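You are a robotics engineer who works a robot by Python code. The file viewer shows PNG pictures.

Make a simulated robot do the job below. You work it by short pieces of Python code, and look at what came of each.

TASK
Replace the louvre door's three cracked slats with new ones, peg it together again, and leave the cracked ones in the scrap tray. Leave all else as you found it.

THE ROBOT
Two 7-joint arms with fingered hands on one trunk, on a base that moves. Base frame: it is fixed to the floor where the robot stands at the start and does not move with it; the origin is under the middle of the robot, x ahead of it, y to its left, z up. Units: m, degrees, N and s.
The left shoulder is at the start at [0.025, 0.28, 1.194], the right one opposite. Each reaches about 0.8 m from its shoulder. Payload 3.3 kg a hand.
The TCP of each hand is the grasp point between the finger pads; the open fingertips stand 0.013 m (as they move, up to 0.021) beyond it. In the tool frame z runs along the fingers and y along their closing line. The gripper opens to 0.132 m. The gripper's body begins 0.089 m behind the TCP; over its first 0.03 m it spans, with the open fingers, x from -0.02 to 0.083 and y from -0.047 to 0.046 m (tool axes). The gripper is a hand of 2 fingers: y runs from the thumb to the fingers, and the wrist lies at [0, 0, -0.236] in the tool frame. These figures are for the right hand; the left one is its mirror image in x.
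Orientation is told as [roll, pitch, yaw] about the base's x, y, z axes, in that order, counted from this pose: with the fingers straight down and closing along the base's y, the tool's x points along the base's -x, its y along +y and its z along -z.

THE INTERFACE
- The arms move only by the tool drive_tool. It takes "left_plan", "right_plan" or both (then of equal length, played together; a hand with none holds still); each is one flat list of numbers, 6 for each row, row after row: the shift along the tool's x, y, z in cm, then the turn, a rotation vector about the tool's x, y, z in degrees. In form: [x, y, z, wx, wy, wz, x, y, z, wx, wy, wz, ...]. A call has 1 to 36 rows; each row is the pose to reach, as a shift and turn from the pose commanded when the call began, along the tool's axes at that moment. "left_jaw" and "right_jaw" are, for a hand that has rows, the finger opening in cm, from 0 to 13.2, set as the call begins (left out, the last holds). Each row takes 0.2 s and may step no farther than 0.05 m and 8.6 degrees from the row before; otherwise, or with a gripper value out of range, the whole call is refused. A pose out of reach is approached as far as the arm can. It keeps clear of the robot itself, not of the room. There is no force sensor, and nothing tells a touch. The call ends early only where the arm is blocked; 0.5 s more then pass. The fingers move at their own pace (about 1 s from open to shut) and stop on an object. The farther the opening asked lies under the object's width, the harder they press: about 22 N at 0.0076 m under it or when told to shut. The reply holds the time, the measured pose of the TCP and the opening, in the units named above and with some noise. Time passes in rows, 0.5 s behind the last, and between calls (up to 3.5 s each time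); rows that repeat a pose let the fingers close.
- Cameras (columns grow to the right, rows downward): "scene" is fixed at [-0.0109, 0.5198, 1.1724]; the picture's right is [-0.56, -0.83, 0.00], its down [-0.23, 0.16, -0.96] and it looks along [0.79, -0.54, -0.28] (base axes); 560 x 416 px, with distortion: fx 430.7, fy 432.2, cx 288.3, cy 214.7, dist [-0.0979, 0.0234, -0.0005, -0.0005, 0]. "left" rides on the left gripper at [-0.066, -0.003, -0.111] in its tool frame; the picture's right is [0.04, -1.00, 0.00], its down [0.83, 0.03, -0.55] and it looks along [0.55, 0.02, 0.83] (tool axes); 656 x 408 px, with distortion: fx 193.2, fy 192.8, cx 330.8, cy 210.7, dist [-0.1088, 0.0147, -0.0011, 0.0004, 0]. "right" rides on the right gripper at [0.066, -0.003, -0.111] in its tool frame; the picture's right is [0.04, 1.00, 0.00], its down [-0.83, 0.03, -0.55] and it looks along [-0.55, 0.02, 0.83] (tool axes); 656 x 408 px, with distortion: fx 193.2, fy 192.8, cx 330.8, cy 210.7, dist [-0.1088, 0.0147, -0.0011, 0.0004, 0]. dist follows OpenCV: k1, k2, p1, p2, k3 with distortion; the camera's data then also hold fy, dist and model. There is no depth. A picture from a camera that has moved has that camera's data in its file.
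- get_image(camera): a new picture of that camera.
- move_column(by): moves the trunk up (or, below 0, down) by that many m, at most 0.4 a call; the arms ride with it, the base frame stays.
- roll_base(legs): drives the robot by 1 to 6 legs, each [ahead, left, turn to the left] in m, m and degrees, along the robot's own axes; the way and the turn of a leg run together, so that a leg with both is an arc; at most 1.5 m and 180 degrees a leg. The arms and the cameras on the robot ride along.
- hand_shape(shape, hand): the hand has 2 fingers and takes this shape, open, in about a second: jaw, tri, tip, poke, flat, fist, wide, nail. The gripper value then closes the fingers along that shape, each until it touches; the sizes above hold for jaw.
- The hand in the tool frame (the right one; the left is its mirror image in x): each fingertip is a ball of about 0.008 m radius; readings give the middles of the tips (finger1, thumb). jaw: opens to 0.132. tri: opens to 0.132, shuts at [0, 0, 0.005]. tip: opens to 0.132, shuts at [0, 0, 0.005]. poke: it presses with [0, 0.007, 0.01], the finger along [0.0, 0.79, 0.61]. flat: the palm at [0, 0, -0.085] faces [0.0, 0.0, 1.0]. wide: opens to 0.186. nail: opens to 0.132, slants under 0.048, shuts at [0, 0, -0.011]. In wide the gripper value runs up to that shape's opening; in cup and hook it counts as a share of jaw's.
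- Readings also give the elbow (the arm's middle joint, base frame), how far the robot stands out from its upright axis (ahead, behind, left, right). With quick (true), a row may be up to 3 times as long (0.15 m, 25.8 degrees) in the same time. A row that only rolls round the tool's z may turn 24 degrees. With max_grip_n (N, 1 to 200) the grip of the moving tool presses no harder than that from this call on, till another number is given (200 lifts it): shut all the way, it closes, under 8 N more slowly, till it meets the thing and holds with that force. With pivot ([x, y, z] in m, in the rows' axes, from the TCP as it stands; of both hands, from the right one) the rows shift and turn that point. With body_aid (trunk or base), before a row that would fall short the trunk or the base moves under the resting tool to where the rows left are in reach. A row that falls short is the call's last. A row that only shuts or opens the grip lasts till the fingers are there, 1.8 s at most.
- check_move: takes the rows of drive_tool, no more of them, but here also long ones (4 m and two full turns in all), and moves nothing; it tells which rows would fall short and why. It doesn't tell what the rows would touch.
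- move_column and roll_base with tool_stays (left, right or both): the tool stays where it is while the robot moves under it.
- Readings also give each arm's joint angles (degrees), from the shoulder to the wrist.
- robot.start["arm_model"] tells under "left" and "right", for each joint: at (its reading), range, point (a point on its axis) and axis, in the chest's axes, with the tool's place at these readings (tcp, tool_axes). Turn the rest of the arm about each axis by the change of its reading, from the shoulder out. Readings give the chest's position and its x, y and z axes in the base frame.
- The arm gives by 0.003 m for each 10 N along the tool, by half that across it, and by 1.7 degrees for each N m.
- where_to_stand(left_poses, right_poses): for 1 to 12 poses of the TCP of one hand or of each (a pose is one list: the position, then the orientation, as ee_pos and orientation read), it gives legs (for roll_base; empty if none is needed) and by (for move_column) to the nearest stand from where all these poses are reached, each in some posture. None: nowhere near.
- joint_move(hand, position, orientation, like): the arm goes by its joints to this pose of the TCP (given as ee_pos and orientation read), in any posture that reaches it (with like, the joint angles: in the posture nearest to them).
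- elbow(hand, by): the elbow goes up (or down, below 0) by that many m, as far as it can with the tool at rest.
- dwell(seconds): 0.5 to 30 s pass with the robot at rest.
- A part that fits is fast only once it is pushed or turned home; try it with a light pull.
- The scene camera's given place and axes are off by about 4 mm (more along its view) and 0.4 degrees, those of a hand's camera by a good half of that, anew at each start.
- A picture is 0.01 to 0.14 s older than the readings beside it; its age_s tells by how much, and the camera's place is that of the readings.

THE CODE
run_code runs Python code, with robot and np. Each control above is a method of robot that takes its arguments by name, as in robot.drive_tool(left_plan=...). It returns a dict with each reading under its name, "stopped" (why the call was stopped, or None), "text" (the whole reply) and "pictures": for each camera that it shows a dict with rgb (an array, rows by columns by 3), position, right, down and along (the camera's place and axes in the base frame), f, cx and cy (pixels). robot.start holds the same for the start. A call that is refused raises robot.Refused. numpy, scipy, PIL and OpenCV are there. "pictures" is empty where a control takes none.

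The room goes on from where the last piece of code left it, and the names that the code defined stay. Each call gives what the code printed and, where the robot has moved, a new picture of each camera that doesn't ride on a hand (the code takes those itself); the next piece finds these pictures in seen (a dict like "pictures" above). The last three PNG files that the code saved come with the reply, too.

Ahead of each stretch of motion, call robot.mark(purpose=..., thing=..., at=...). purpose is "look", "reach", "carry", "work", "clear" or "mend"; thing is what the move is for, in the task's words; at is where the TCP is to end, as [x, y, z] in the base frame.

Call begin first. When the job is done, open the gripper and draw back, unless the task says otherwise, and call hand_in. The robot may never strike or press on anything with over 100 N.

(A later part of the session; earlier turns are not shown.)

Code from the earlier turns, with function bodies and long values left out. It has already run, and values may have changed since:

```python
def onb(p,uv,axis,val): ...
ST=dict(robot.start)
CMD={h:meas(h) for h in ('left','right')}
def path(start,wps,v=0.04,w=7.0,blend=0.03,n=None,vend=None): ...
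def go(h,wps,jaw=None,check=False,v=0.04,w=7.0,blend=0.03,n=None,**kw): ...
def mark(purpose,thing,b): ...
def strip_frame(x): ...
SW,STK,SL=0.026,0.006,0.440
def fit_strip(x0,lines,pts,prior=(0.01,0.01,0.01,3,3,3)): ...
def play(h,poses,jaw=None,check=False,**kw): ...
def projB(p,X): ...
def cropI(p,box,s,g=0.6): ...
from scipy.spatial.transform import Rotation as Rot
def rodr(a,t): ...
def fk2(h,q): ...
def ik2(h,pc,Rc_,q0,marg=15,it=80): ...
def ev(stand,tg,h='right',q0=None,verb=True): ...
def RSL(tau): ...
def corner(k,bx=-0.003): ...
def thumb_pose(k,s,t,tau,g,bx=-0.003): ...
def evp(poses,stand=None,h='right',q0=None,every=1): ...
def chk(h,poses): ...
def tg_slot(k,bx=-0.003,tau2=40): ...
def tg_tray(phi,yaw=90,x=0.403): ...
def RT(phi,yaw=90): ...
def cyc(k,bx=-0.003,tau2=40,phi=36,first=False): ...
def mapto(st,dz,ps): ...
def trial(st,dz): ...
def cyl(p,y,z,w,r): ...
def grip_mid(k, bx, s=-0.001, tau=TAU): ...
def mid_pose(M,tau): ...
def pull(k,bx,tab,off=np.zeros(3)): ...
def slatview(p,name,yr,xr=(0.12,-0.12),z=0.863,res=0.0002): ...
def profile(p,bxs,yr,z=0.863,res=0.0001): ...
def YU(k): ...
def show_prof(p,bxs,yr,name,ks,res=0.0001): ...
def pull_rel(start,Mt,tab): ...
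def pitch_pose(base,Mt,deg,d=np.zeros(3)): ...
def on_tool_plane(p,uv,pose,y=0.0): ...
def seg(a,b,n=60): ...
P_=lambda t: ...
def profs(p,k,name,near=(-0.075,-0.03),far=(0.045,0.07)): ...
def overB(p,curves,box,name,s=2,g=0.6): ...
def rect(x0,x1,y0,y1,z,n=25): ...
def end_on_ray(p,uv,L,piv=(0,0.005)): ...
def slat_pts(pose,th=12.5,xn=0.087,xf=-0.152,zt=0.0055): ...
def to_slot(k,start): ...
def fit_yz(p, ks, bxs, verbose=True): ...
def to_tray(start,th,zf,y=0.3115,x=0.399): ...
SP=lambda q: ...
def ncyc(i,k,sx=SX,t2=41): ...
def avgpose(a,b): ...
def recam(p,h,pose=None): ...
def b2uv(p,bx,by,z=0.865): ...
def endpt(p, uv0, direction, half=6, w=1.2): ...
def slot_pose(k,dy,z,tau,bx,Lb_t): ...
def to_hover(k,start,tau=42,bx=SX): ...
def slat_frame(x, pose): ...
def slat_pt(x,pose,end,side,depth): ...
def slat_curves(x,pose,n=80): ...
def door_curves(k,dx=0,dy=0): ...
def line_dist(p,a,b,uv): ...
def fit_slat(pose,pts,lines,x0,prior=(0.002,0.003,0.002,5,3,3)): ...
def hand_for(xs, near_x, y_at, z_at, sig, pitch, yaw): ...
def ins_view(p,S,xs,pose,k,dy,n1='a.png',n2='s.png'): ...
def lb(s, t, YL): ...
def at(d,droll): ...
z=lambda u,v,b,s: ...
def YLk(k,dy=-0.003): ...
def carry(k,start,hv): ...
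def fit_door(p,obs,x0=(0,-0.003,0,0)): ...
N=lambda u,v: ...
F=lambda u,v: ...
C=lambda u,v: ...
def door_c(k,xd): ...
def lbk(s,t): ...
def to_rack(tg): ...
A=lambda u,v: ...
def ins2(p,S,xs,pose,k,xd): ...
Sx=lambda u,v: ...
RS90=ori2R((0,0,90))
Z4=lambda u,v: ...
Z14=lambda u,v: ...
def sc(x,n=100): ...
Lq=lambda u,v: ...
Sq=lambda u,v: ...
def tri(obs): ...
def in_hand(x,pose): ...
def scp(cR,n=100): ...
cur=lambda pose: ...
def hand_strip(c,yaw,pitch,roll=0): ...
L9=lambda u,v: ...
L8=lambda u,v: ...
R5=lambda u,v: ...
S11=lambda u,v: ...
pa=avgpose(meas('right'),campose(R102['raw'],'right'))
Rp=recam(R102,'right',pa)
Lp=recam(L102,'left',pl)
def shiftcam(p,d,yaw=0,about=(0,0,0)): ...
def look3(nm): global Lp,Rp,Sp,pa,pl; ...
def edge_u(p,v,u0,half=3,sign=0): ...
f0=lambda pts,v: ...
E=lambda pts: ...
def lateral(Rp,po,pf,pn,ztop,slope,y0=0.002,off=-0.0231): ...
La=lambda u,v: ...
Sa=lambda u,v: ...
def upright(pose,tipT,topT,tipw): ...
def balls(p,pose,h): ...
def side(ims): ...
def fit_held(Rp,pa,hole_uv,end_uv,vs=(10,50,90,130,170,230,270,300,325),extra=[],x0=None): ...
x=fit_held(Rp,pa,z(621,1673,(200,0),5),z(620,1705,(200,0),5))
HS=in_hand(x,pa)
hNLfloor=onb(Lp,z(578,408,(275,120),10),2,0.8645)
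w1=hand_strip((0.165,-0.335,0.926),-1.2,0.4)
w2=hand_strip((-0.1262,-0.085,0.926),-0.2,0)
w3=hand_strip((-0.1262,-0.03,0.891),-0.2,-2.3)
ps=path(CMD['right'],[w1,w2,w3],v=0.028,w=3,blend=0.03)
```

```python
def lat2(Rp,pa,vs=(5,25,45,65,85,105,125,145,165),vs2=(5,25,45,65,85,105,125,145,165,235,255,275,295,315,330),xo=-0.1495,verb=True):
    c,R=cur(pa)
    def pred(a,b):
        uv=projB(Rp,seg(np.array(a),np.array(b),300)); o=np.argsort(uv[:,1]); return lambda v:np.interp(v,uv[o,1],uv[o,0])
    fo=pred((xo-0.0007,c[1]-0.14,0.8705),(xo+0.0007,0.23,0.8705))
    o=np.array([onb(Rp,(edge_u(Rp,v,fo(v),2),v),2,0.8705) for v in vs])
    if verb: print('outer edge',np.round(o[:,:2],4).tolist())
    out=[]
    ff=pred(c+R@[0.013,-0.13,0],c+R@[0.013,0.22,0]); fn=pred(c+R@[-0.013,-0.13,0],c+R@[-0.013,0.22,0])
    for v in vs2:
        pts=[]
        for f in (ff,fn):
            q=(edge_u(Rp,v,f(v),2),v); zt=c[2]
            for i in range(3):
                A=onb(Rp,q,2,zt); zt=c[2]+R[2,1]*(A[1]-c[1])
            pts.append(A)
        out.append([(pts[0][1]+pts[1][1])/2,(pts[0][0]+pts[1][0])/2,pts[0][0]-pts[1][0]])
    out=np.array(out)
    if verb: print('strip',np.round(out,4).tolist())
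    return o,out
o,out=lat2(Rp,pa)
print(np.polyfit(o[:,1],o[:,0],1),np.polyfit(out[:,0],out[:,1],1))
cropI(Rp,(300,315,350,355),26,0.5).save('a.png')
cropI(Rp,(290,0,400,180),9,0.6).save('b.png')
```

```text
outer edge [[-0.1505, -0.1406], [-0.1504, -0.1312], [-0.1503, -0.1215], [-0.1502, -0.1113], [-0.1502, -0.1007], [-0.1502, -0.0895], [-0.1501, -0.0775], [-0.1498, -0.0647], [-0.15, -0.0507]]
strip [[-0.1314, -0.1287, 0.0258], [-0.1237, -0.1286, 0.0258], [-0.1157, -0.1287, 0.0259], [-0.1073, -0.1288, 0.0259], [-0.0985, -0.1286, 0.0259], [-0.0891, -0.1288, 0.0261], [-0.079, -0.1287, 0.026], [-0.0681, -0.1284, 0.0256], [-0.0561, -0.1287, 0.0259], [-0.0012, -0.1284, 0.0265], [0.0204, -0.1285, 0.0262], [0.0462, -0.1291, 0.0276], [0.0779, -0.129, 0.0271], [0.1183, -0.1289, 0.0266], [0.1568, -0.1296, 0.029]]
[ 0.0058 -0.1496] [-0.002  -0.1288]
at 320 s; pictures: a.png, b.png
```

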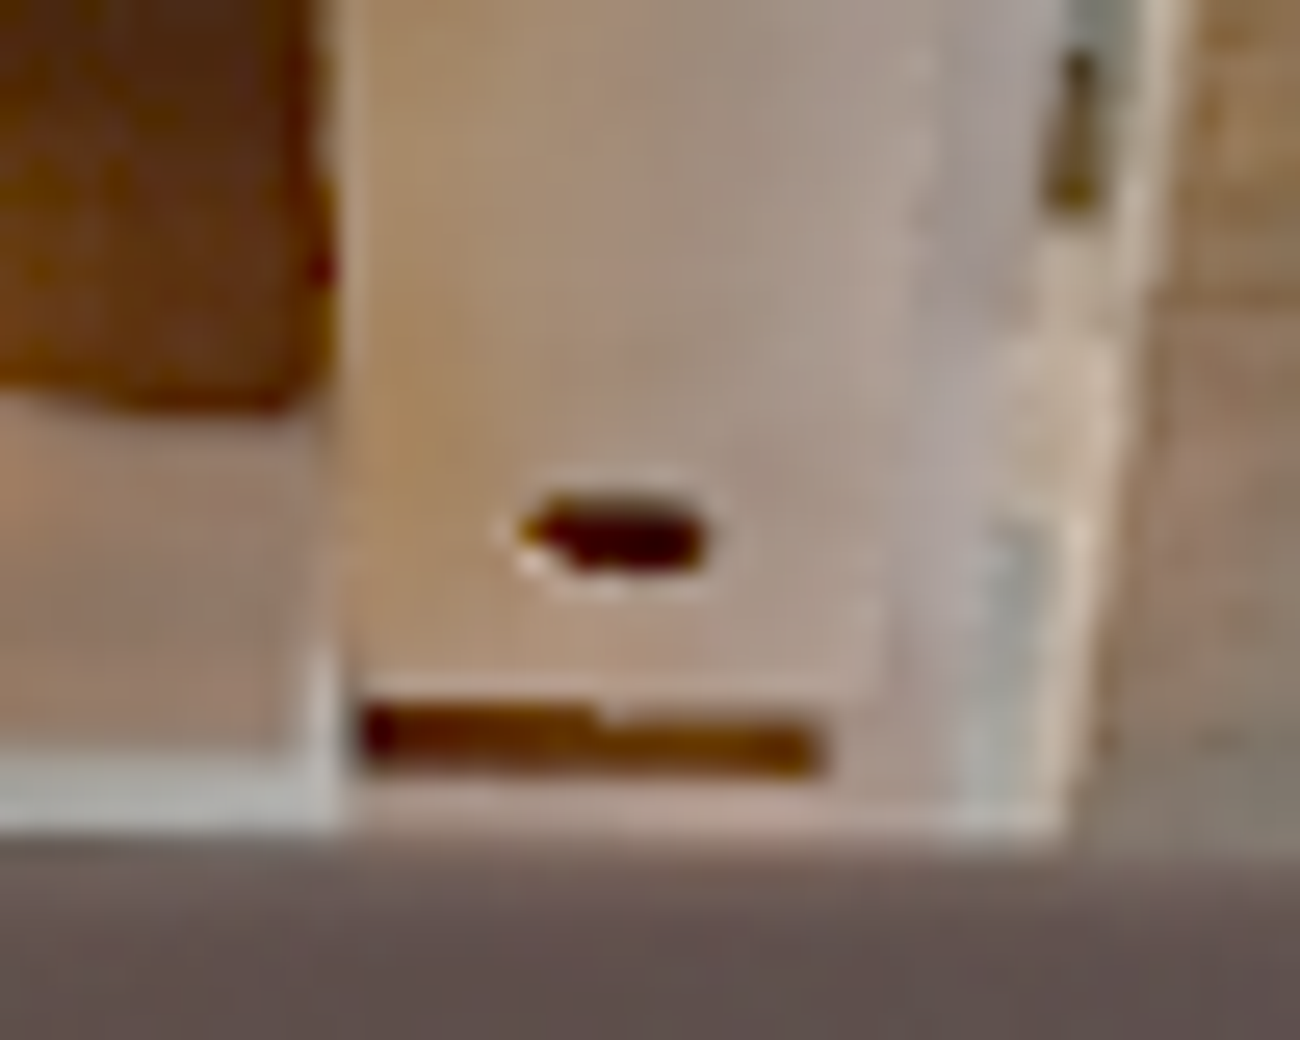

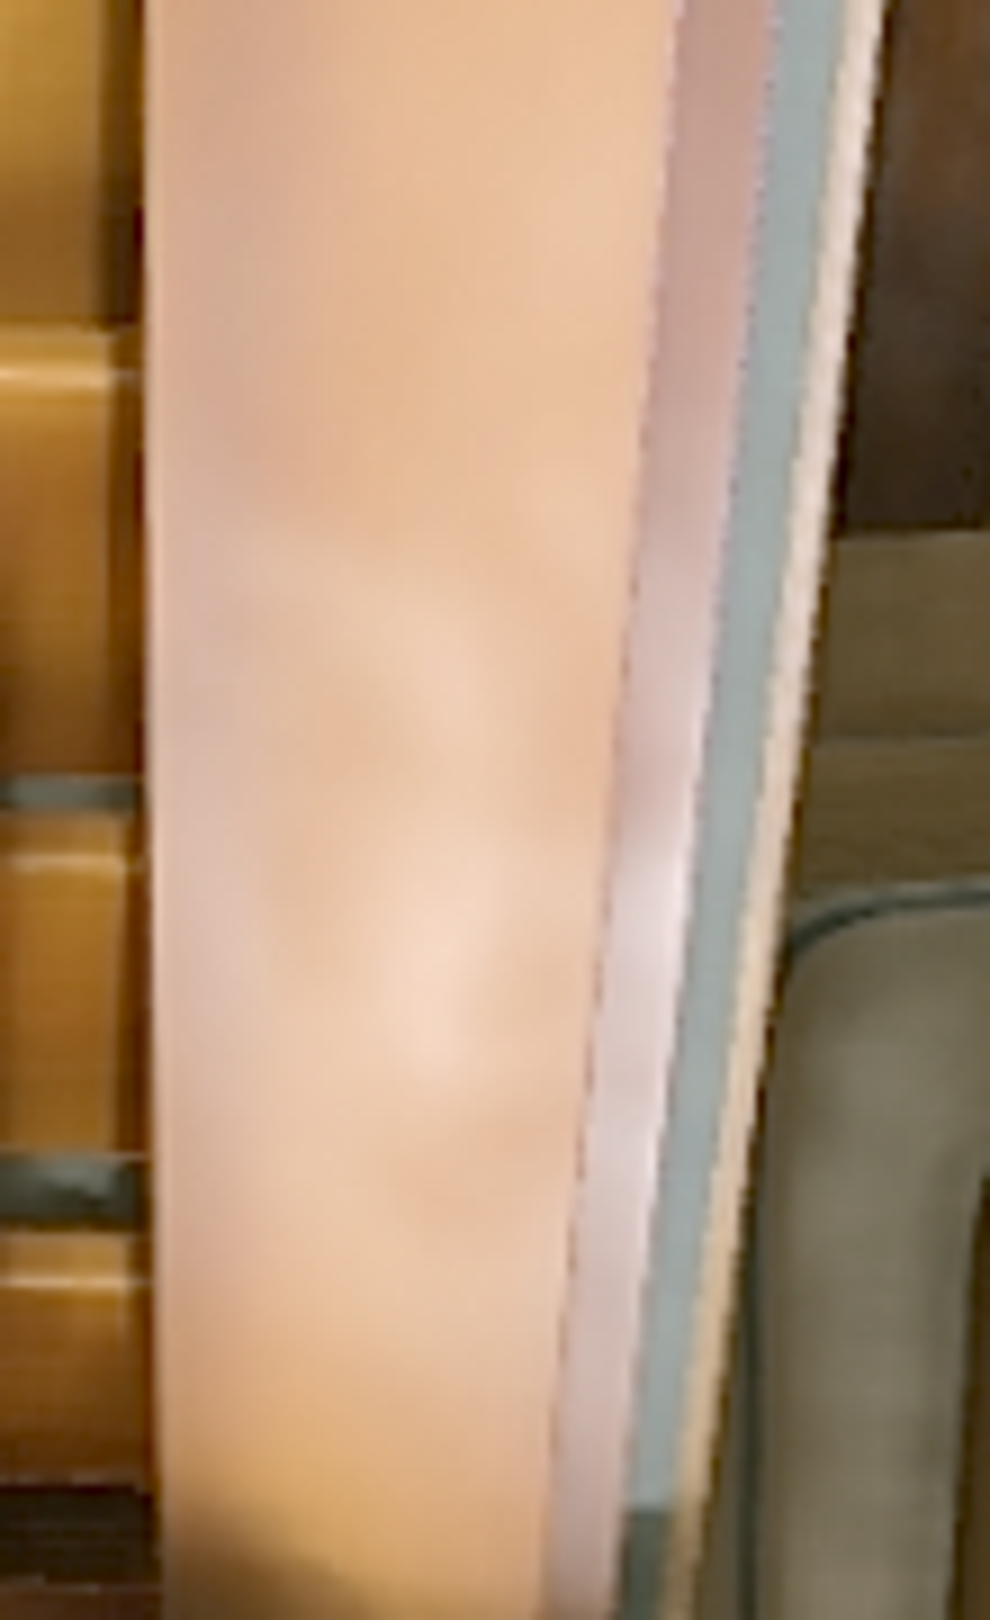

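```python
b=(300,315);s=26
A=onb(Rp,z(355,775,b,s),2,0.8705); C=onb(Rp,z(828,783,b,s),2,0.8705); D=onb(Rp,z(952,780,b,s),2,0.8705); print('wall',A,C,(A+C)/2,'outer',D)
c,R=cur(pa); print(c,R[:,1],c+R[:,1]*0.2212)
zt=(c+R[:,1]*0.2)[2]
print('hole',onb(Rp,z(615,535,b,s),2,zt),'edges',onb(Rp,z(335,530,b,s),2,zt),onb(Rp,z(895,550,b,s),2,zt))
bb=(175,110);ss=8
print('L hole floor',onb(Lp,z(1254,408,bb,ss),2,0.8645),'wall',onb(Lp,z(1428,420,bb,ss),2,0.8705),'rim',onb(Lp,z(1280,318,bb,ss),2,0.8705),'rail',onb(Lp,z(1380,532,bb,ss),2,0.8705))
hs=tri([(Lp,z(962,460,bb,ss)),(Sp,z(335,897,(230,170),8))])
print('floor hole',tri([(Lp,z(1254,408,bb,ss)),(Sp,z(282,1062,(230,170),8))]))
for zt in (0.879,0.881,0.883): print(onb(Lp,z(1132,330,bb,ss),2,zt),onb(Lp,z(1150,550,bb,ss),2,zt))
```

```text
wall [-0.1141  0.2253  0.8705] [-0.1418  0.2257  0.8705] [-0.128   0.2255  0.8705] outer [-0.149   0.2253  0.8705]
[-0.1288 -0.0312  0.8889] [-0.0015  0.9992 -0.0401] [-0.1291  0.1898  0.88  ]
hole [-0.1287  0.1718  0.8809] edges [-0.1147  0.1717  0.8809] [-0.1429  0.1732  0.8809]
L hole floor [-0.1282  0.2021  0.8645] wall [-0.1279  0.2238  0.8705] rim [-0.1413  0.2057  0.8705] rail [-0.1131  0.2179  0.8705]
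[-0.1291  0.1676  0.8821] [0.  0.1 0.2 0.1]
[-0.1274  0.2022  0.8634] [0.  0.4 0.5 0.2]
floor hole [-0.1274  0.2022  0.8634]
[-0.143   0.1886  0.879 ] [-0.1154  0.1888  0.879 ]
[-0.1436  0.1888  0.881 ] [-0.1163  0.1889  0.881 ]
[-0.1441  0.189   0.883 ] [-0.1172  0.1891  0.883 ]
at 320 s; pictures: none, as the robot has not moved
```

```python
CMD['right']=(pa[0].copy(),pa[1].copy())
c,R=cur(pa); e=Rot.from_matrix(R).as_euler('ZXY',degrees=True); print(e)
w=hand_strip((c[0]+0.0014,-0.002,0.8875),e[0]-0.1,e[1]-0.4,0.0)
mark('carry','near strip',w[0])
go('right',[w],v=0.008)
look3(133)
o,out=lat2(Rp,pa,verb=False); print(np.polyfit(o[:,1],o[:,0],1),o[:,0].mean(),o[:,1].mean(),np.polyfit(out[:10,0],out[:10,1],1),out[:9,1].mean(),out[:9,0].mean())
c,R=cur(pa); print(c,c+R[:,1]*0.2212)
cropI(Rp,(300,315,350,355),20,0.5).save('a.png')
overB(Lp,scp(cur(pa)),(265,120,385,200),'b.png',12,0.5)
overB(Sp,scp(cur(pa)),(240,270,300,320),'c.png',18,0.5)
```

```text
[ 0.0857 -2.2984  0.4008]
t=321.5 right tcp [-0.1286 -0.0017  0.8889] ori [ 0.2  3.1 90. ] err mm [-0.4  0.4  1.5] deg [-0.1 -0.1  0.1] grip 0.0204 q [99.6, -11.6, -111.1, 115.8, -67.9, 0.2, 43.1] chest z 1.2442  
R [-0.128  -0.0024  0.8886] [ 0.1865  3.09   89.9269] L [-0.1281  0.2039  0.9441]
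[ 0.0053 -0.1499] -0.1502616665385143 -0.0700859026468898 [ 0.0014 -0.1271] -0.12715931760000337 -0.0676556165570032
[-0.1272 -0.0023  0.8886] [-0.1272  0.2186  0.8778]
at 322 s; pictures: scene, a.png, b.png, c.png
```

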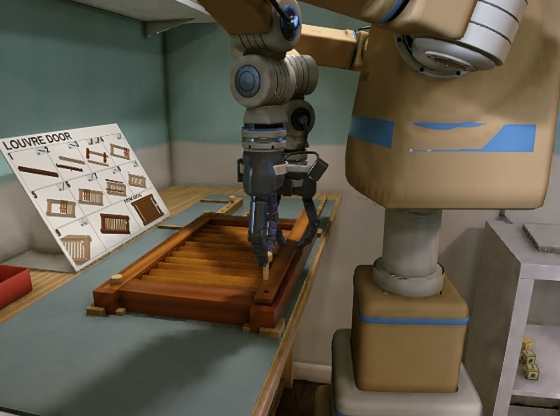

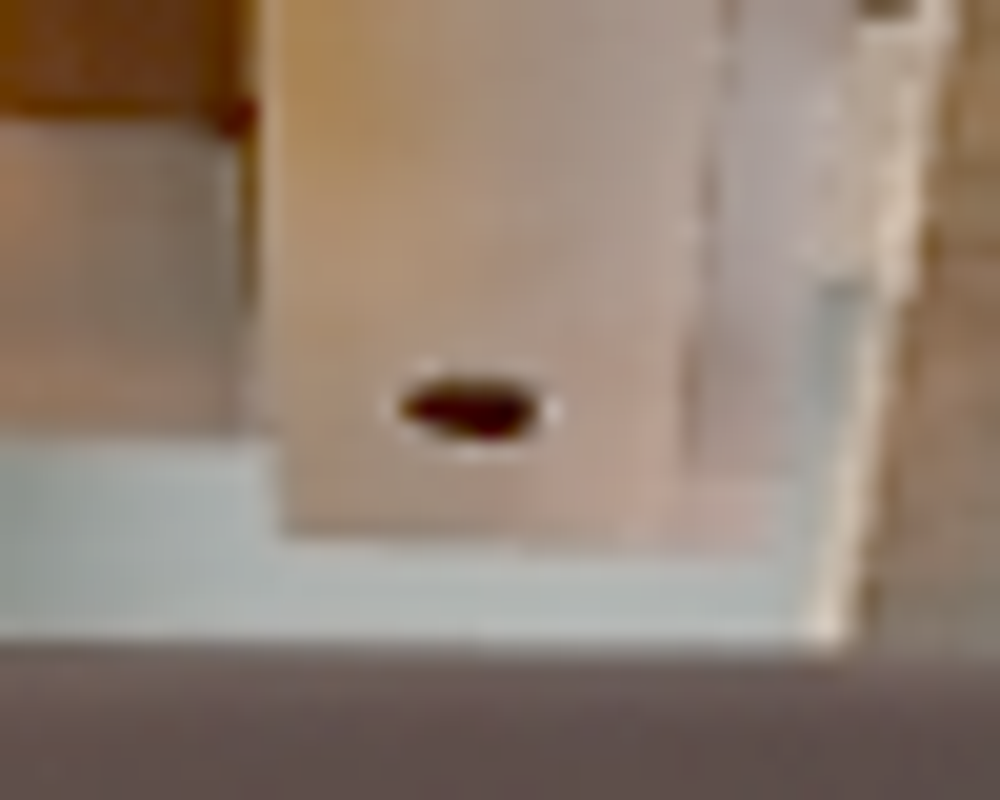

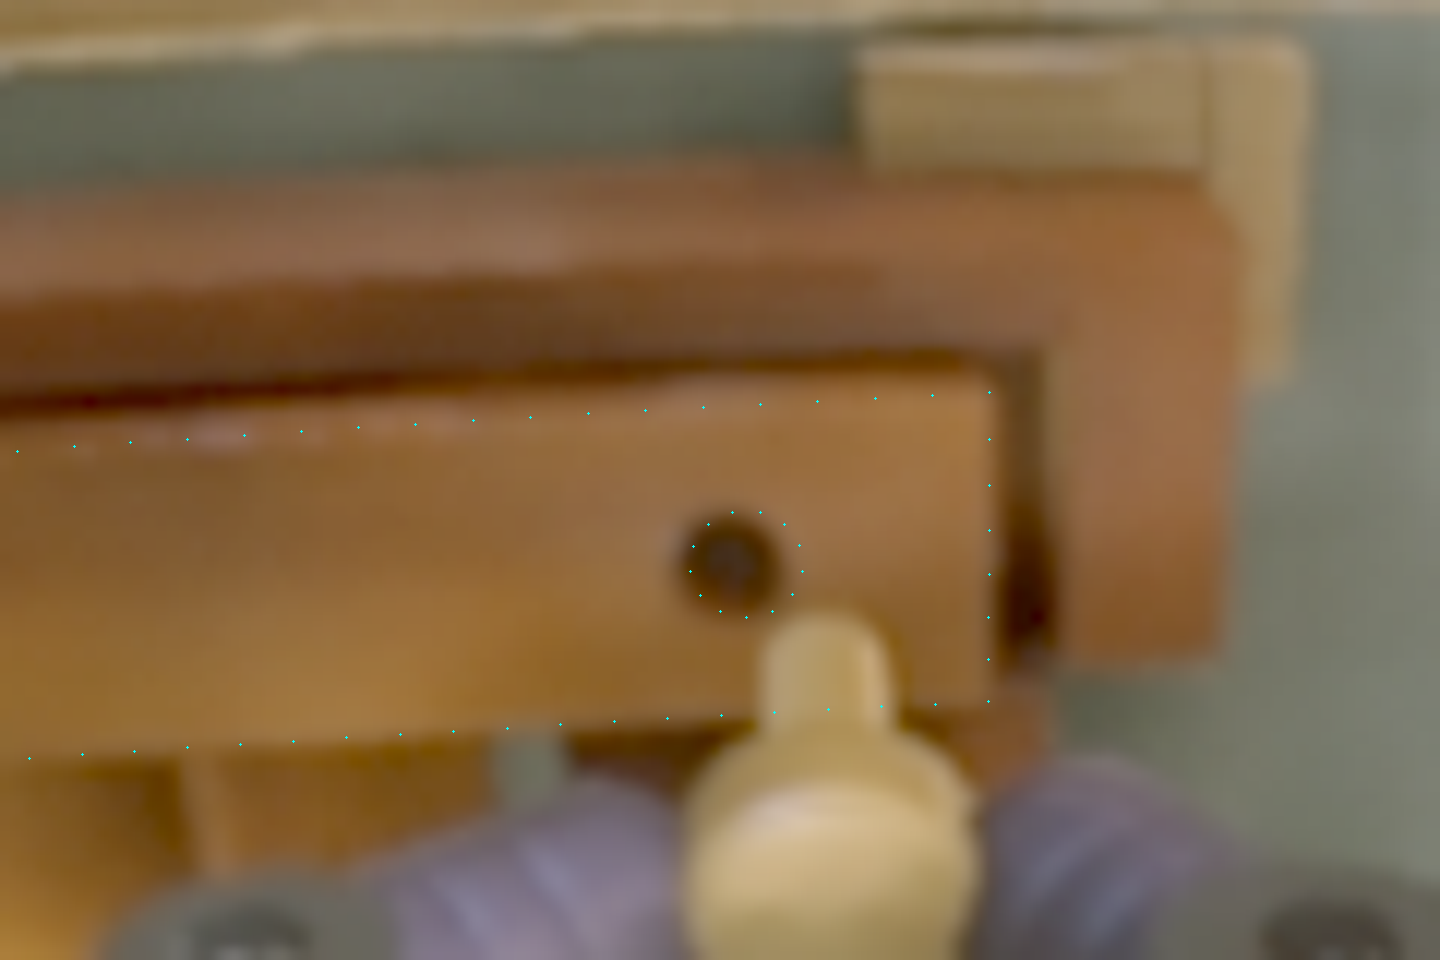

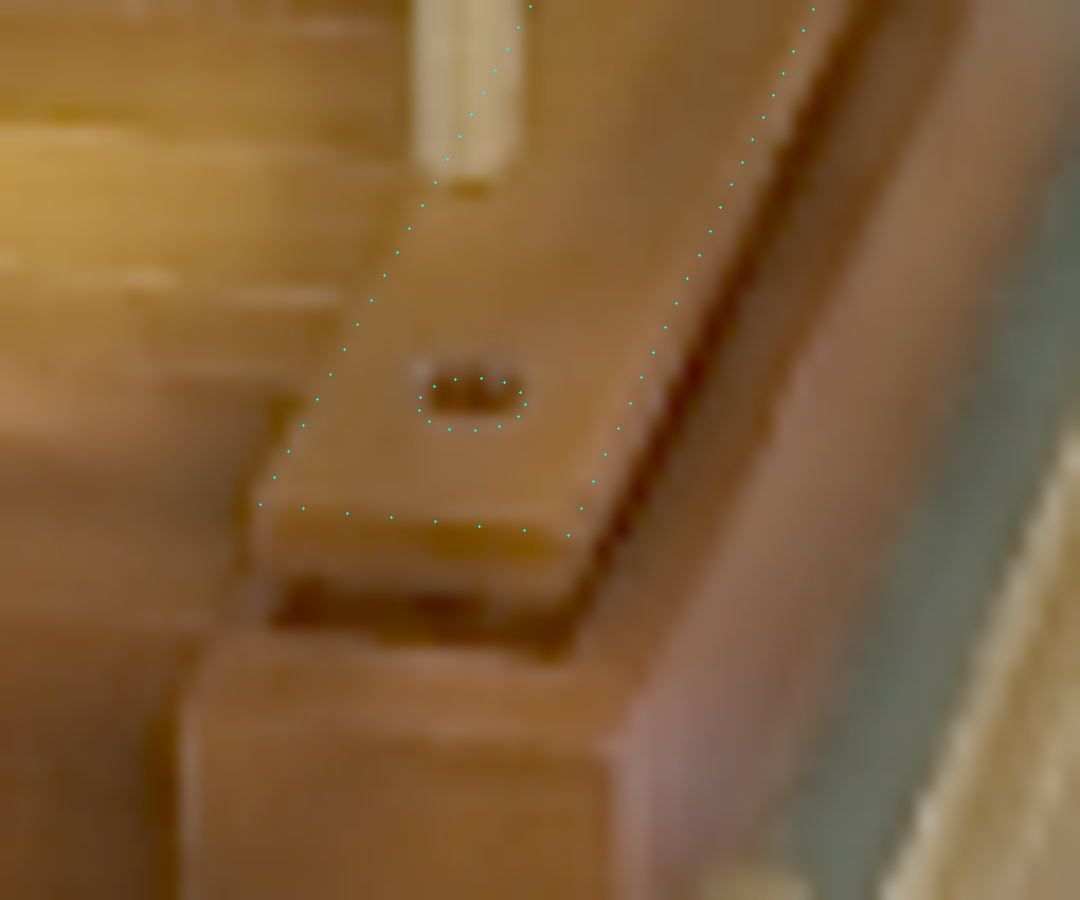

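```python
CMD['right']=(pa[0].copy(),pa[1].copy())
c,R=cur(pa); e=Rot.from_matrix(R).as_euler('ZXY',degrees=True); print(e)
w=hand_strip((c[0]-0.0002,c[1]+0.0005,0.8846),e[0],e[1]-0.9,e[2])
w2=hand_strip((c[0]-0.0002,c[1]+0.0046,0.8846),e[0],e[1]-0.9,e[2])
mark('carry','near strip',w2[0])
play('right',path(CMD['right'],[w],v=0.002,w=0.5)+path(w,[w2],v=0.002))
look3(134)
o,out=lat2(Rp,pa,verb=False); print(np.polyfit(o[:,1],o[:,0],1),o[:,0].mean(),o[:,1].mean(),np.polyfit(out[:10,0],out[:10,1],1),out[:9,1].mean(),out[:9,0].mean())
c,R=cur(pa); print(c,c+R[:,1]*0.2212)
cropI(Rp,(300,315,350,355),20,0.5).save('a.png')
overB(Lp,scp(cur(pa)),(265,120,385,200),'b.png',12,0.5)
overB(Sp,scp(cur(pa)),(240,270,300,320),'c.png',18,0.5)
```

```text
[ 0.015  -2.7973 -0.0845]
t=323.5 right tcp [-0.1263  0.0032  0.8845] ori [ 0.1  4.2 90.1] err mm [ 1.9  1.1 -0. ] deg [-0.2 -0.1  0.1] grip 0.0199 q [99.1, -13.6, -111.6, 113.1, -68.4, 1.2, 42.4] chest z 1.2442  
R [-0.1269  0.0024  0.8848] [ 0.0824  4.2189 90.0084] L [-0.1281  0.2039  0.9441]
[ 0.006  -0.1483] -0.14871831147161105 -0.06561075563737383 [ 0.0017 -0.1258] -0.1259204511157013 -0.06279576428823455
[-0.126   0.0025  0.8848] [-0.1264  0.2232  0.8697]
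at 324 s; pictures: scene, a.png, b.png, c.png
```

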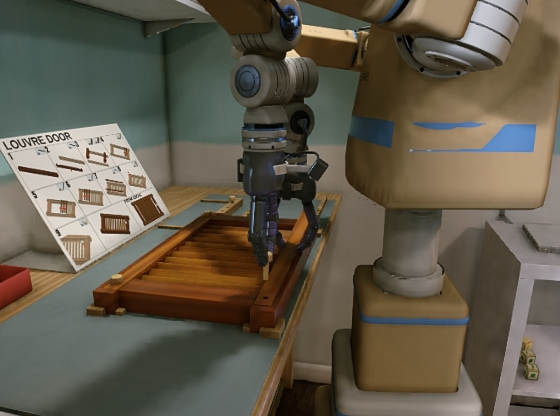

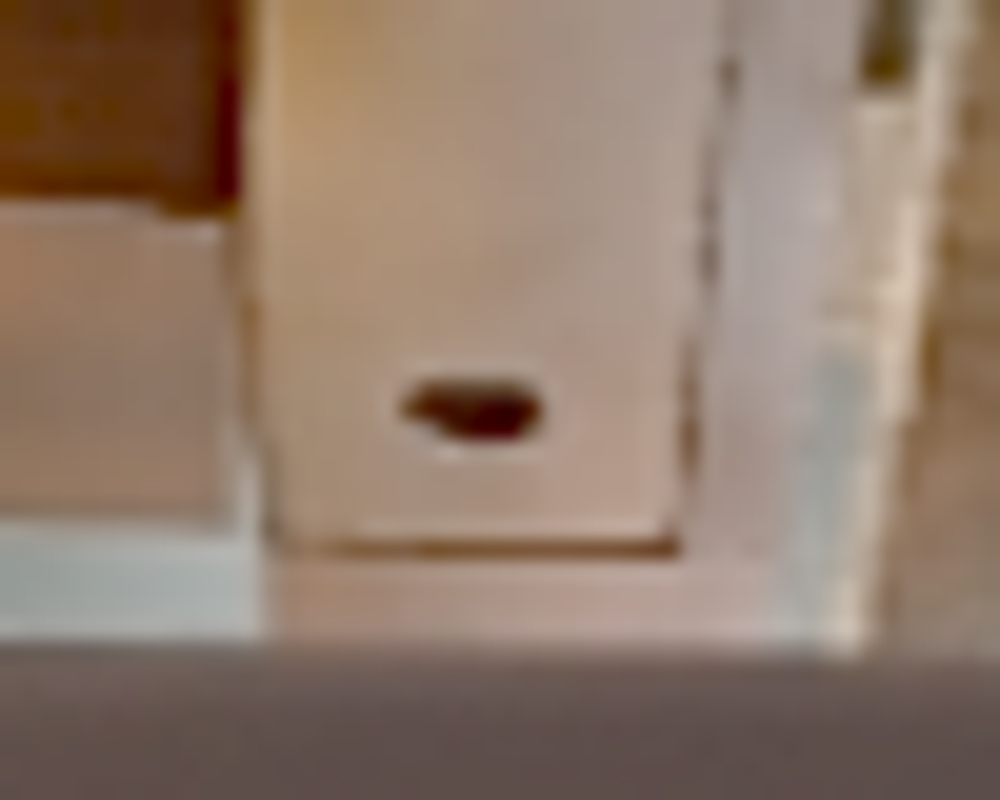

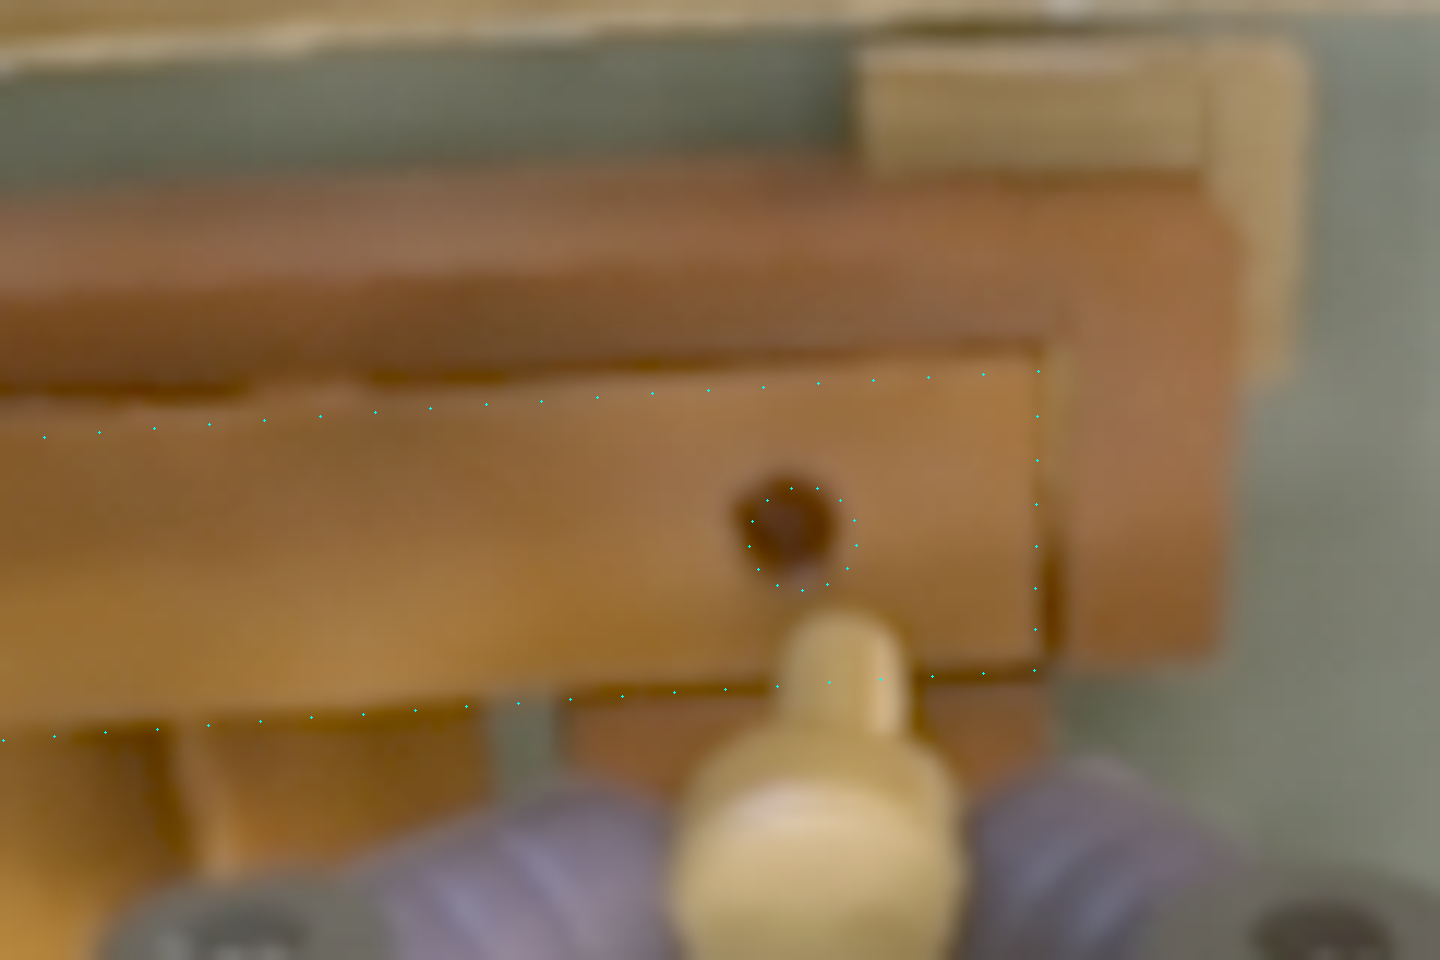

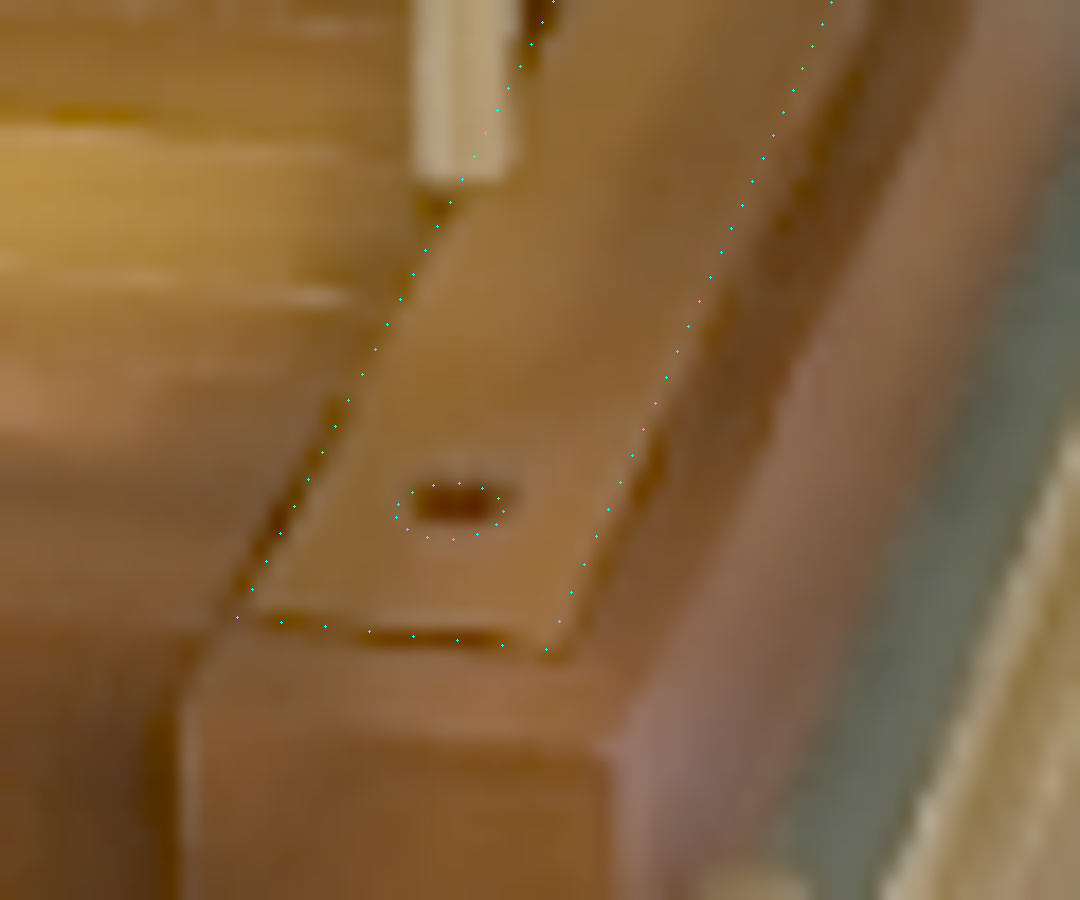

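```python
P0,R0=CMD['right']
P1=P0+[0,0.0021,0]
mark('carry','near strip',P1)
go('right',[(P1,R0)],n=2)
look3(135)
o,out=lat2(Rp,pa,verb=False); print(np.polyfit(o[:,1],o[:,0],1),o[:,0].mean(),o[:,1].mean(),np.polyfit(out[:10,0],out[:10,1],1),out[:9,1].mean(),out[:9,0].mean(), 'diff',out[:9,1].mean()-o[:,0].mean())
c,R=cur(pa); print(c,c+R[:,1]*0.2212)
cropI(Lp,(265,120,385,210),12,0.5).save('b.png')
cropI(Sp,(270,190,340,250),16,0.5).save('c.png')
print(ST['left_fingertips'],ST['left_grip_width'])
```

```text
t=324.4 right tcp [-0.1274  0.0037  0.8844] ori [ 0.1  4.2 90. ] err mm [ 0.8 -0.6 -0.1] deg [-0.2 -0.1  0. ] grip 0.0196 q [99.1, -13.8, -111.5, 112.7, -68.4, 1.4, 42.3] chest z 1.2442  
R [-0.1279  0.0038  0.8844] [ 0.0657  4.1463 89.9352] L [-0.1281  0.2039  0.9441]
[ 0.0086 -0.1493] -0.14985383018430312 -0.06411328914732735 [ 0.0001 -0.1274] -0.12736644512237452 -0.061402996478430186 diff 0.0224873850619286
[-0.1271  0.0039  0.8844] [-0.1272  0.2246  0.8696]
[[-0.0002, 0.0135, 0.0056], [0.0, -0.013, 0.0042]] 0.0119
at 324 s; pictures: scene, b.png, c.png
```

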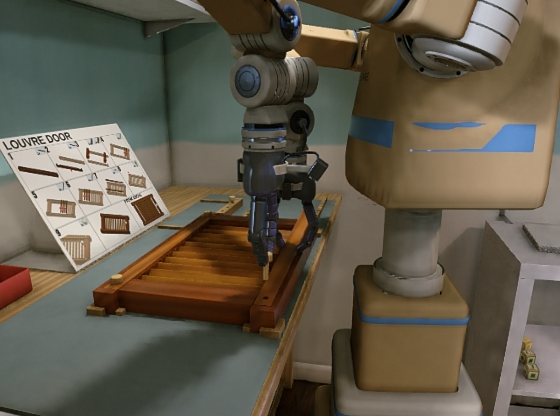

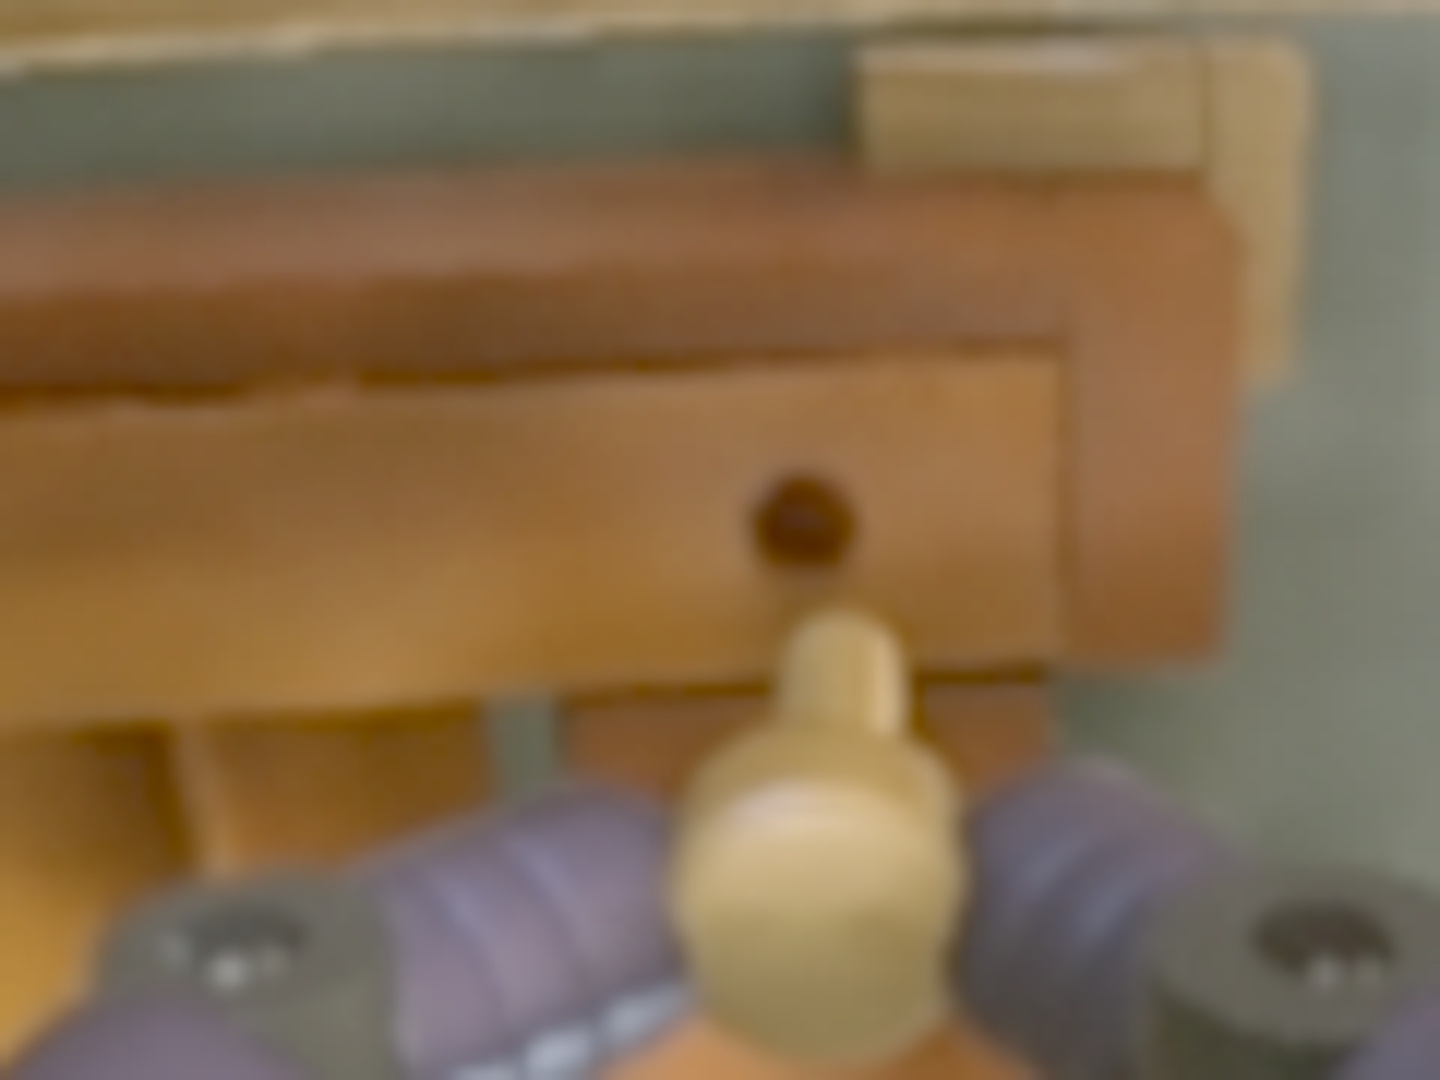

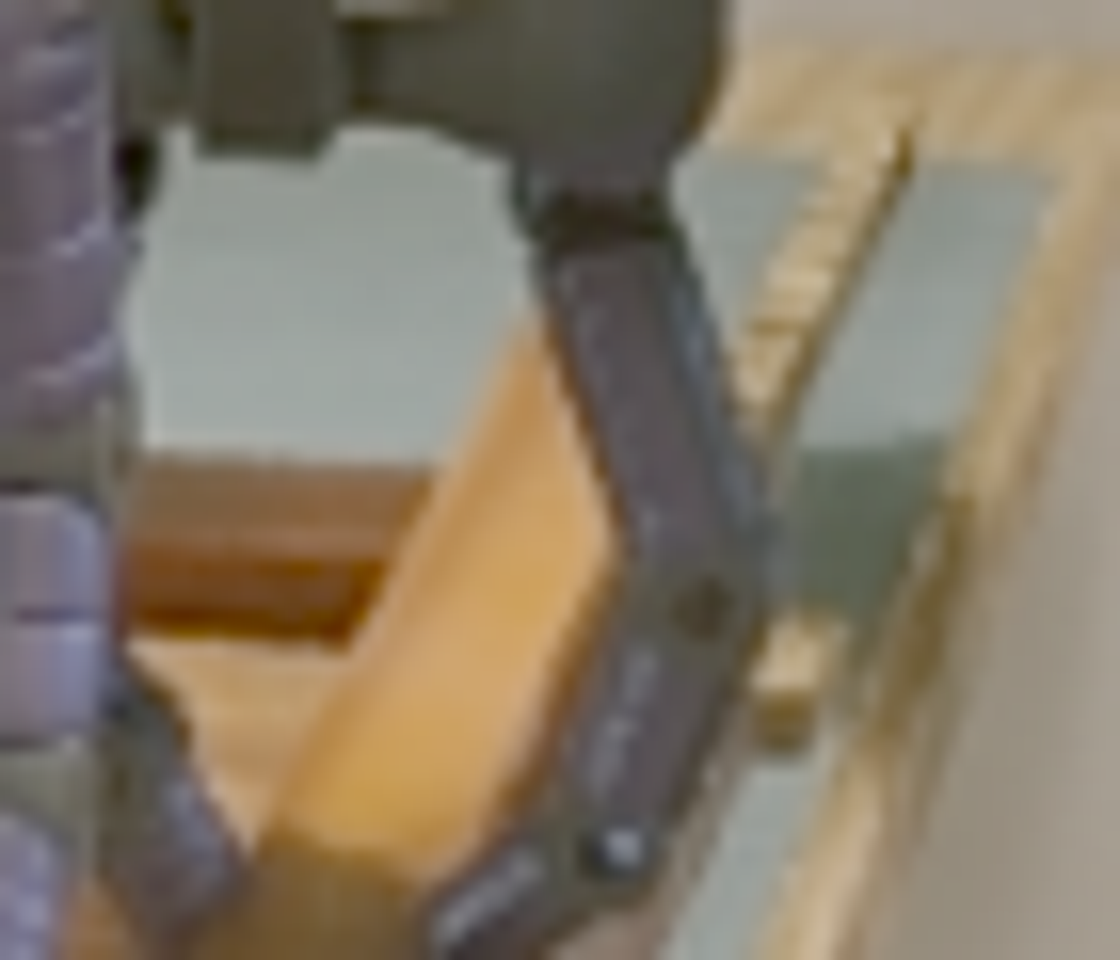

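```python
mark('clear','near strip',CMD['right'][0])
play('right',[CMD['right']]*2,jaw=2.9)
look3(136)
cropI(Rp,(240,0,420,360),4,0.6).save('a.png')
cropI(Lp,(85,100,385,230),6,0.5).save('b.png')
cropI(Sp,(235,190,340,325),10,0.5).save('c.png')
```

```text
t=325.5 right tcp [-0.1275  0.0039  0.8843] ori [ 0.1  4.2 90. ] err mm [ 0.7 -0.4 -0.2] deg [-0.2 -0.1  0. ] grip 0.0283 q [99.1, -13.8, -111.5, 112.7, -68.4, 1.4, 42.3] chest z 1.2442  
R [-0.128   0.004   0.8843] [ 0.0589  4.1419 89.9316] L [-0.1281  0.204   0.9441]
at 326 s; pictures: scene, a.png, b.png, c.png
```

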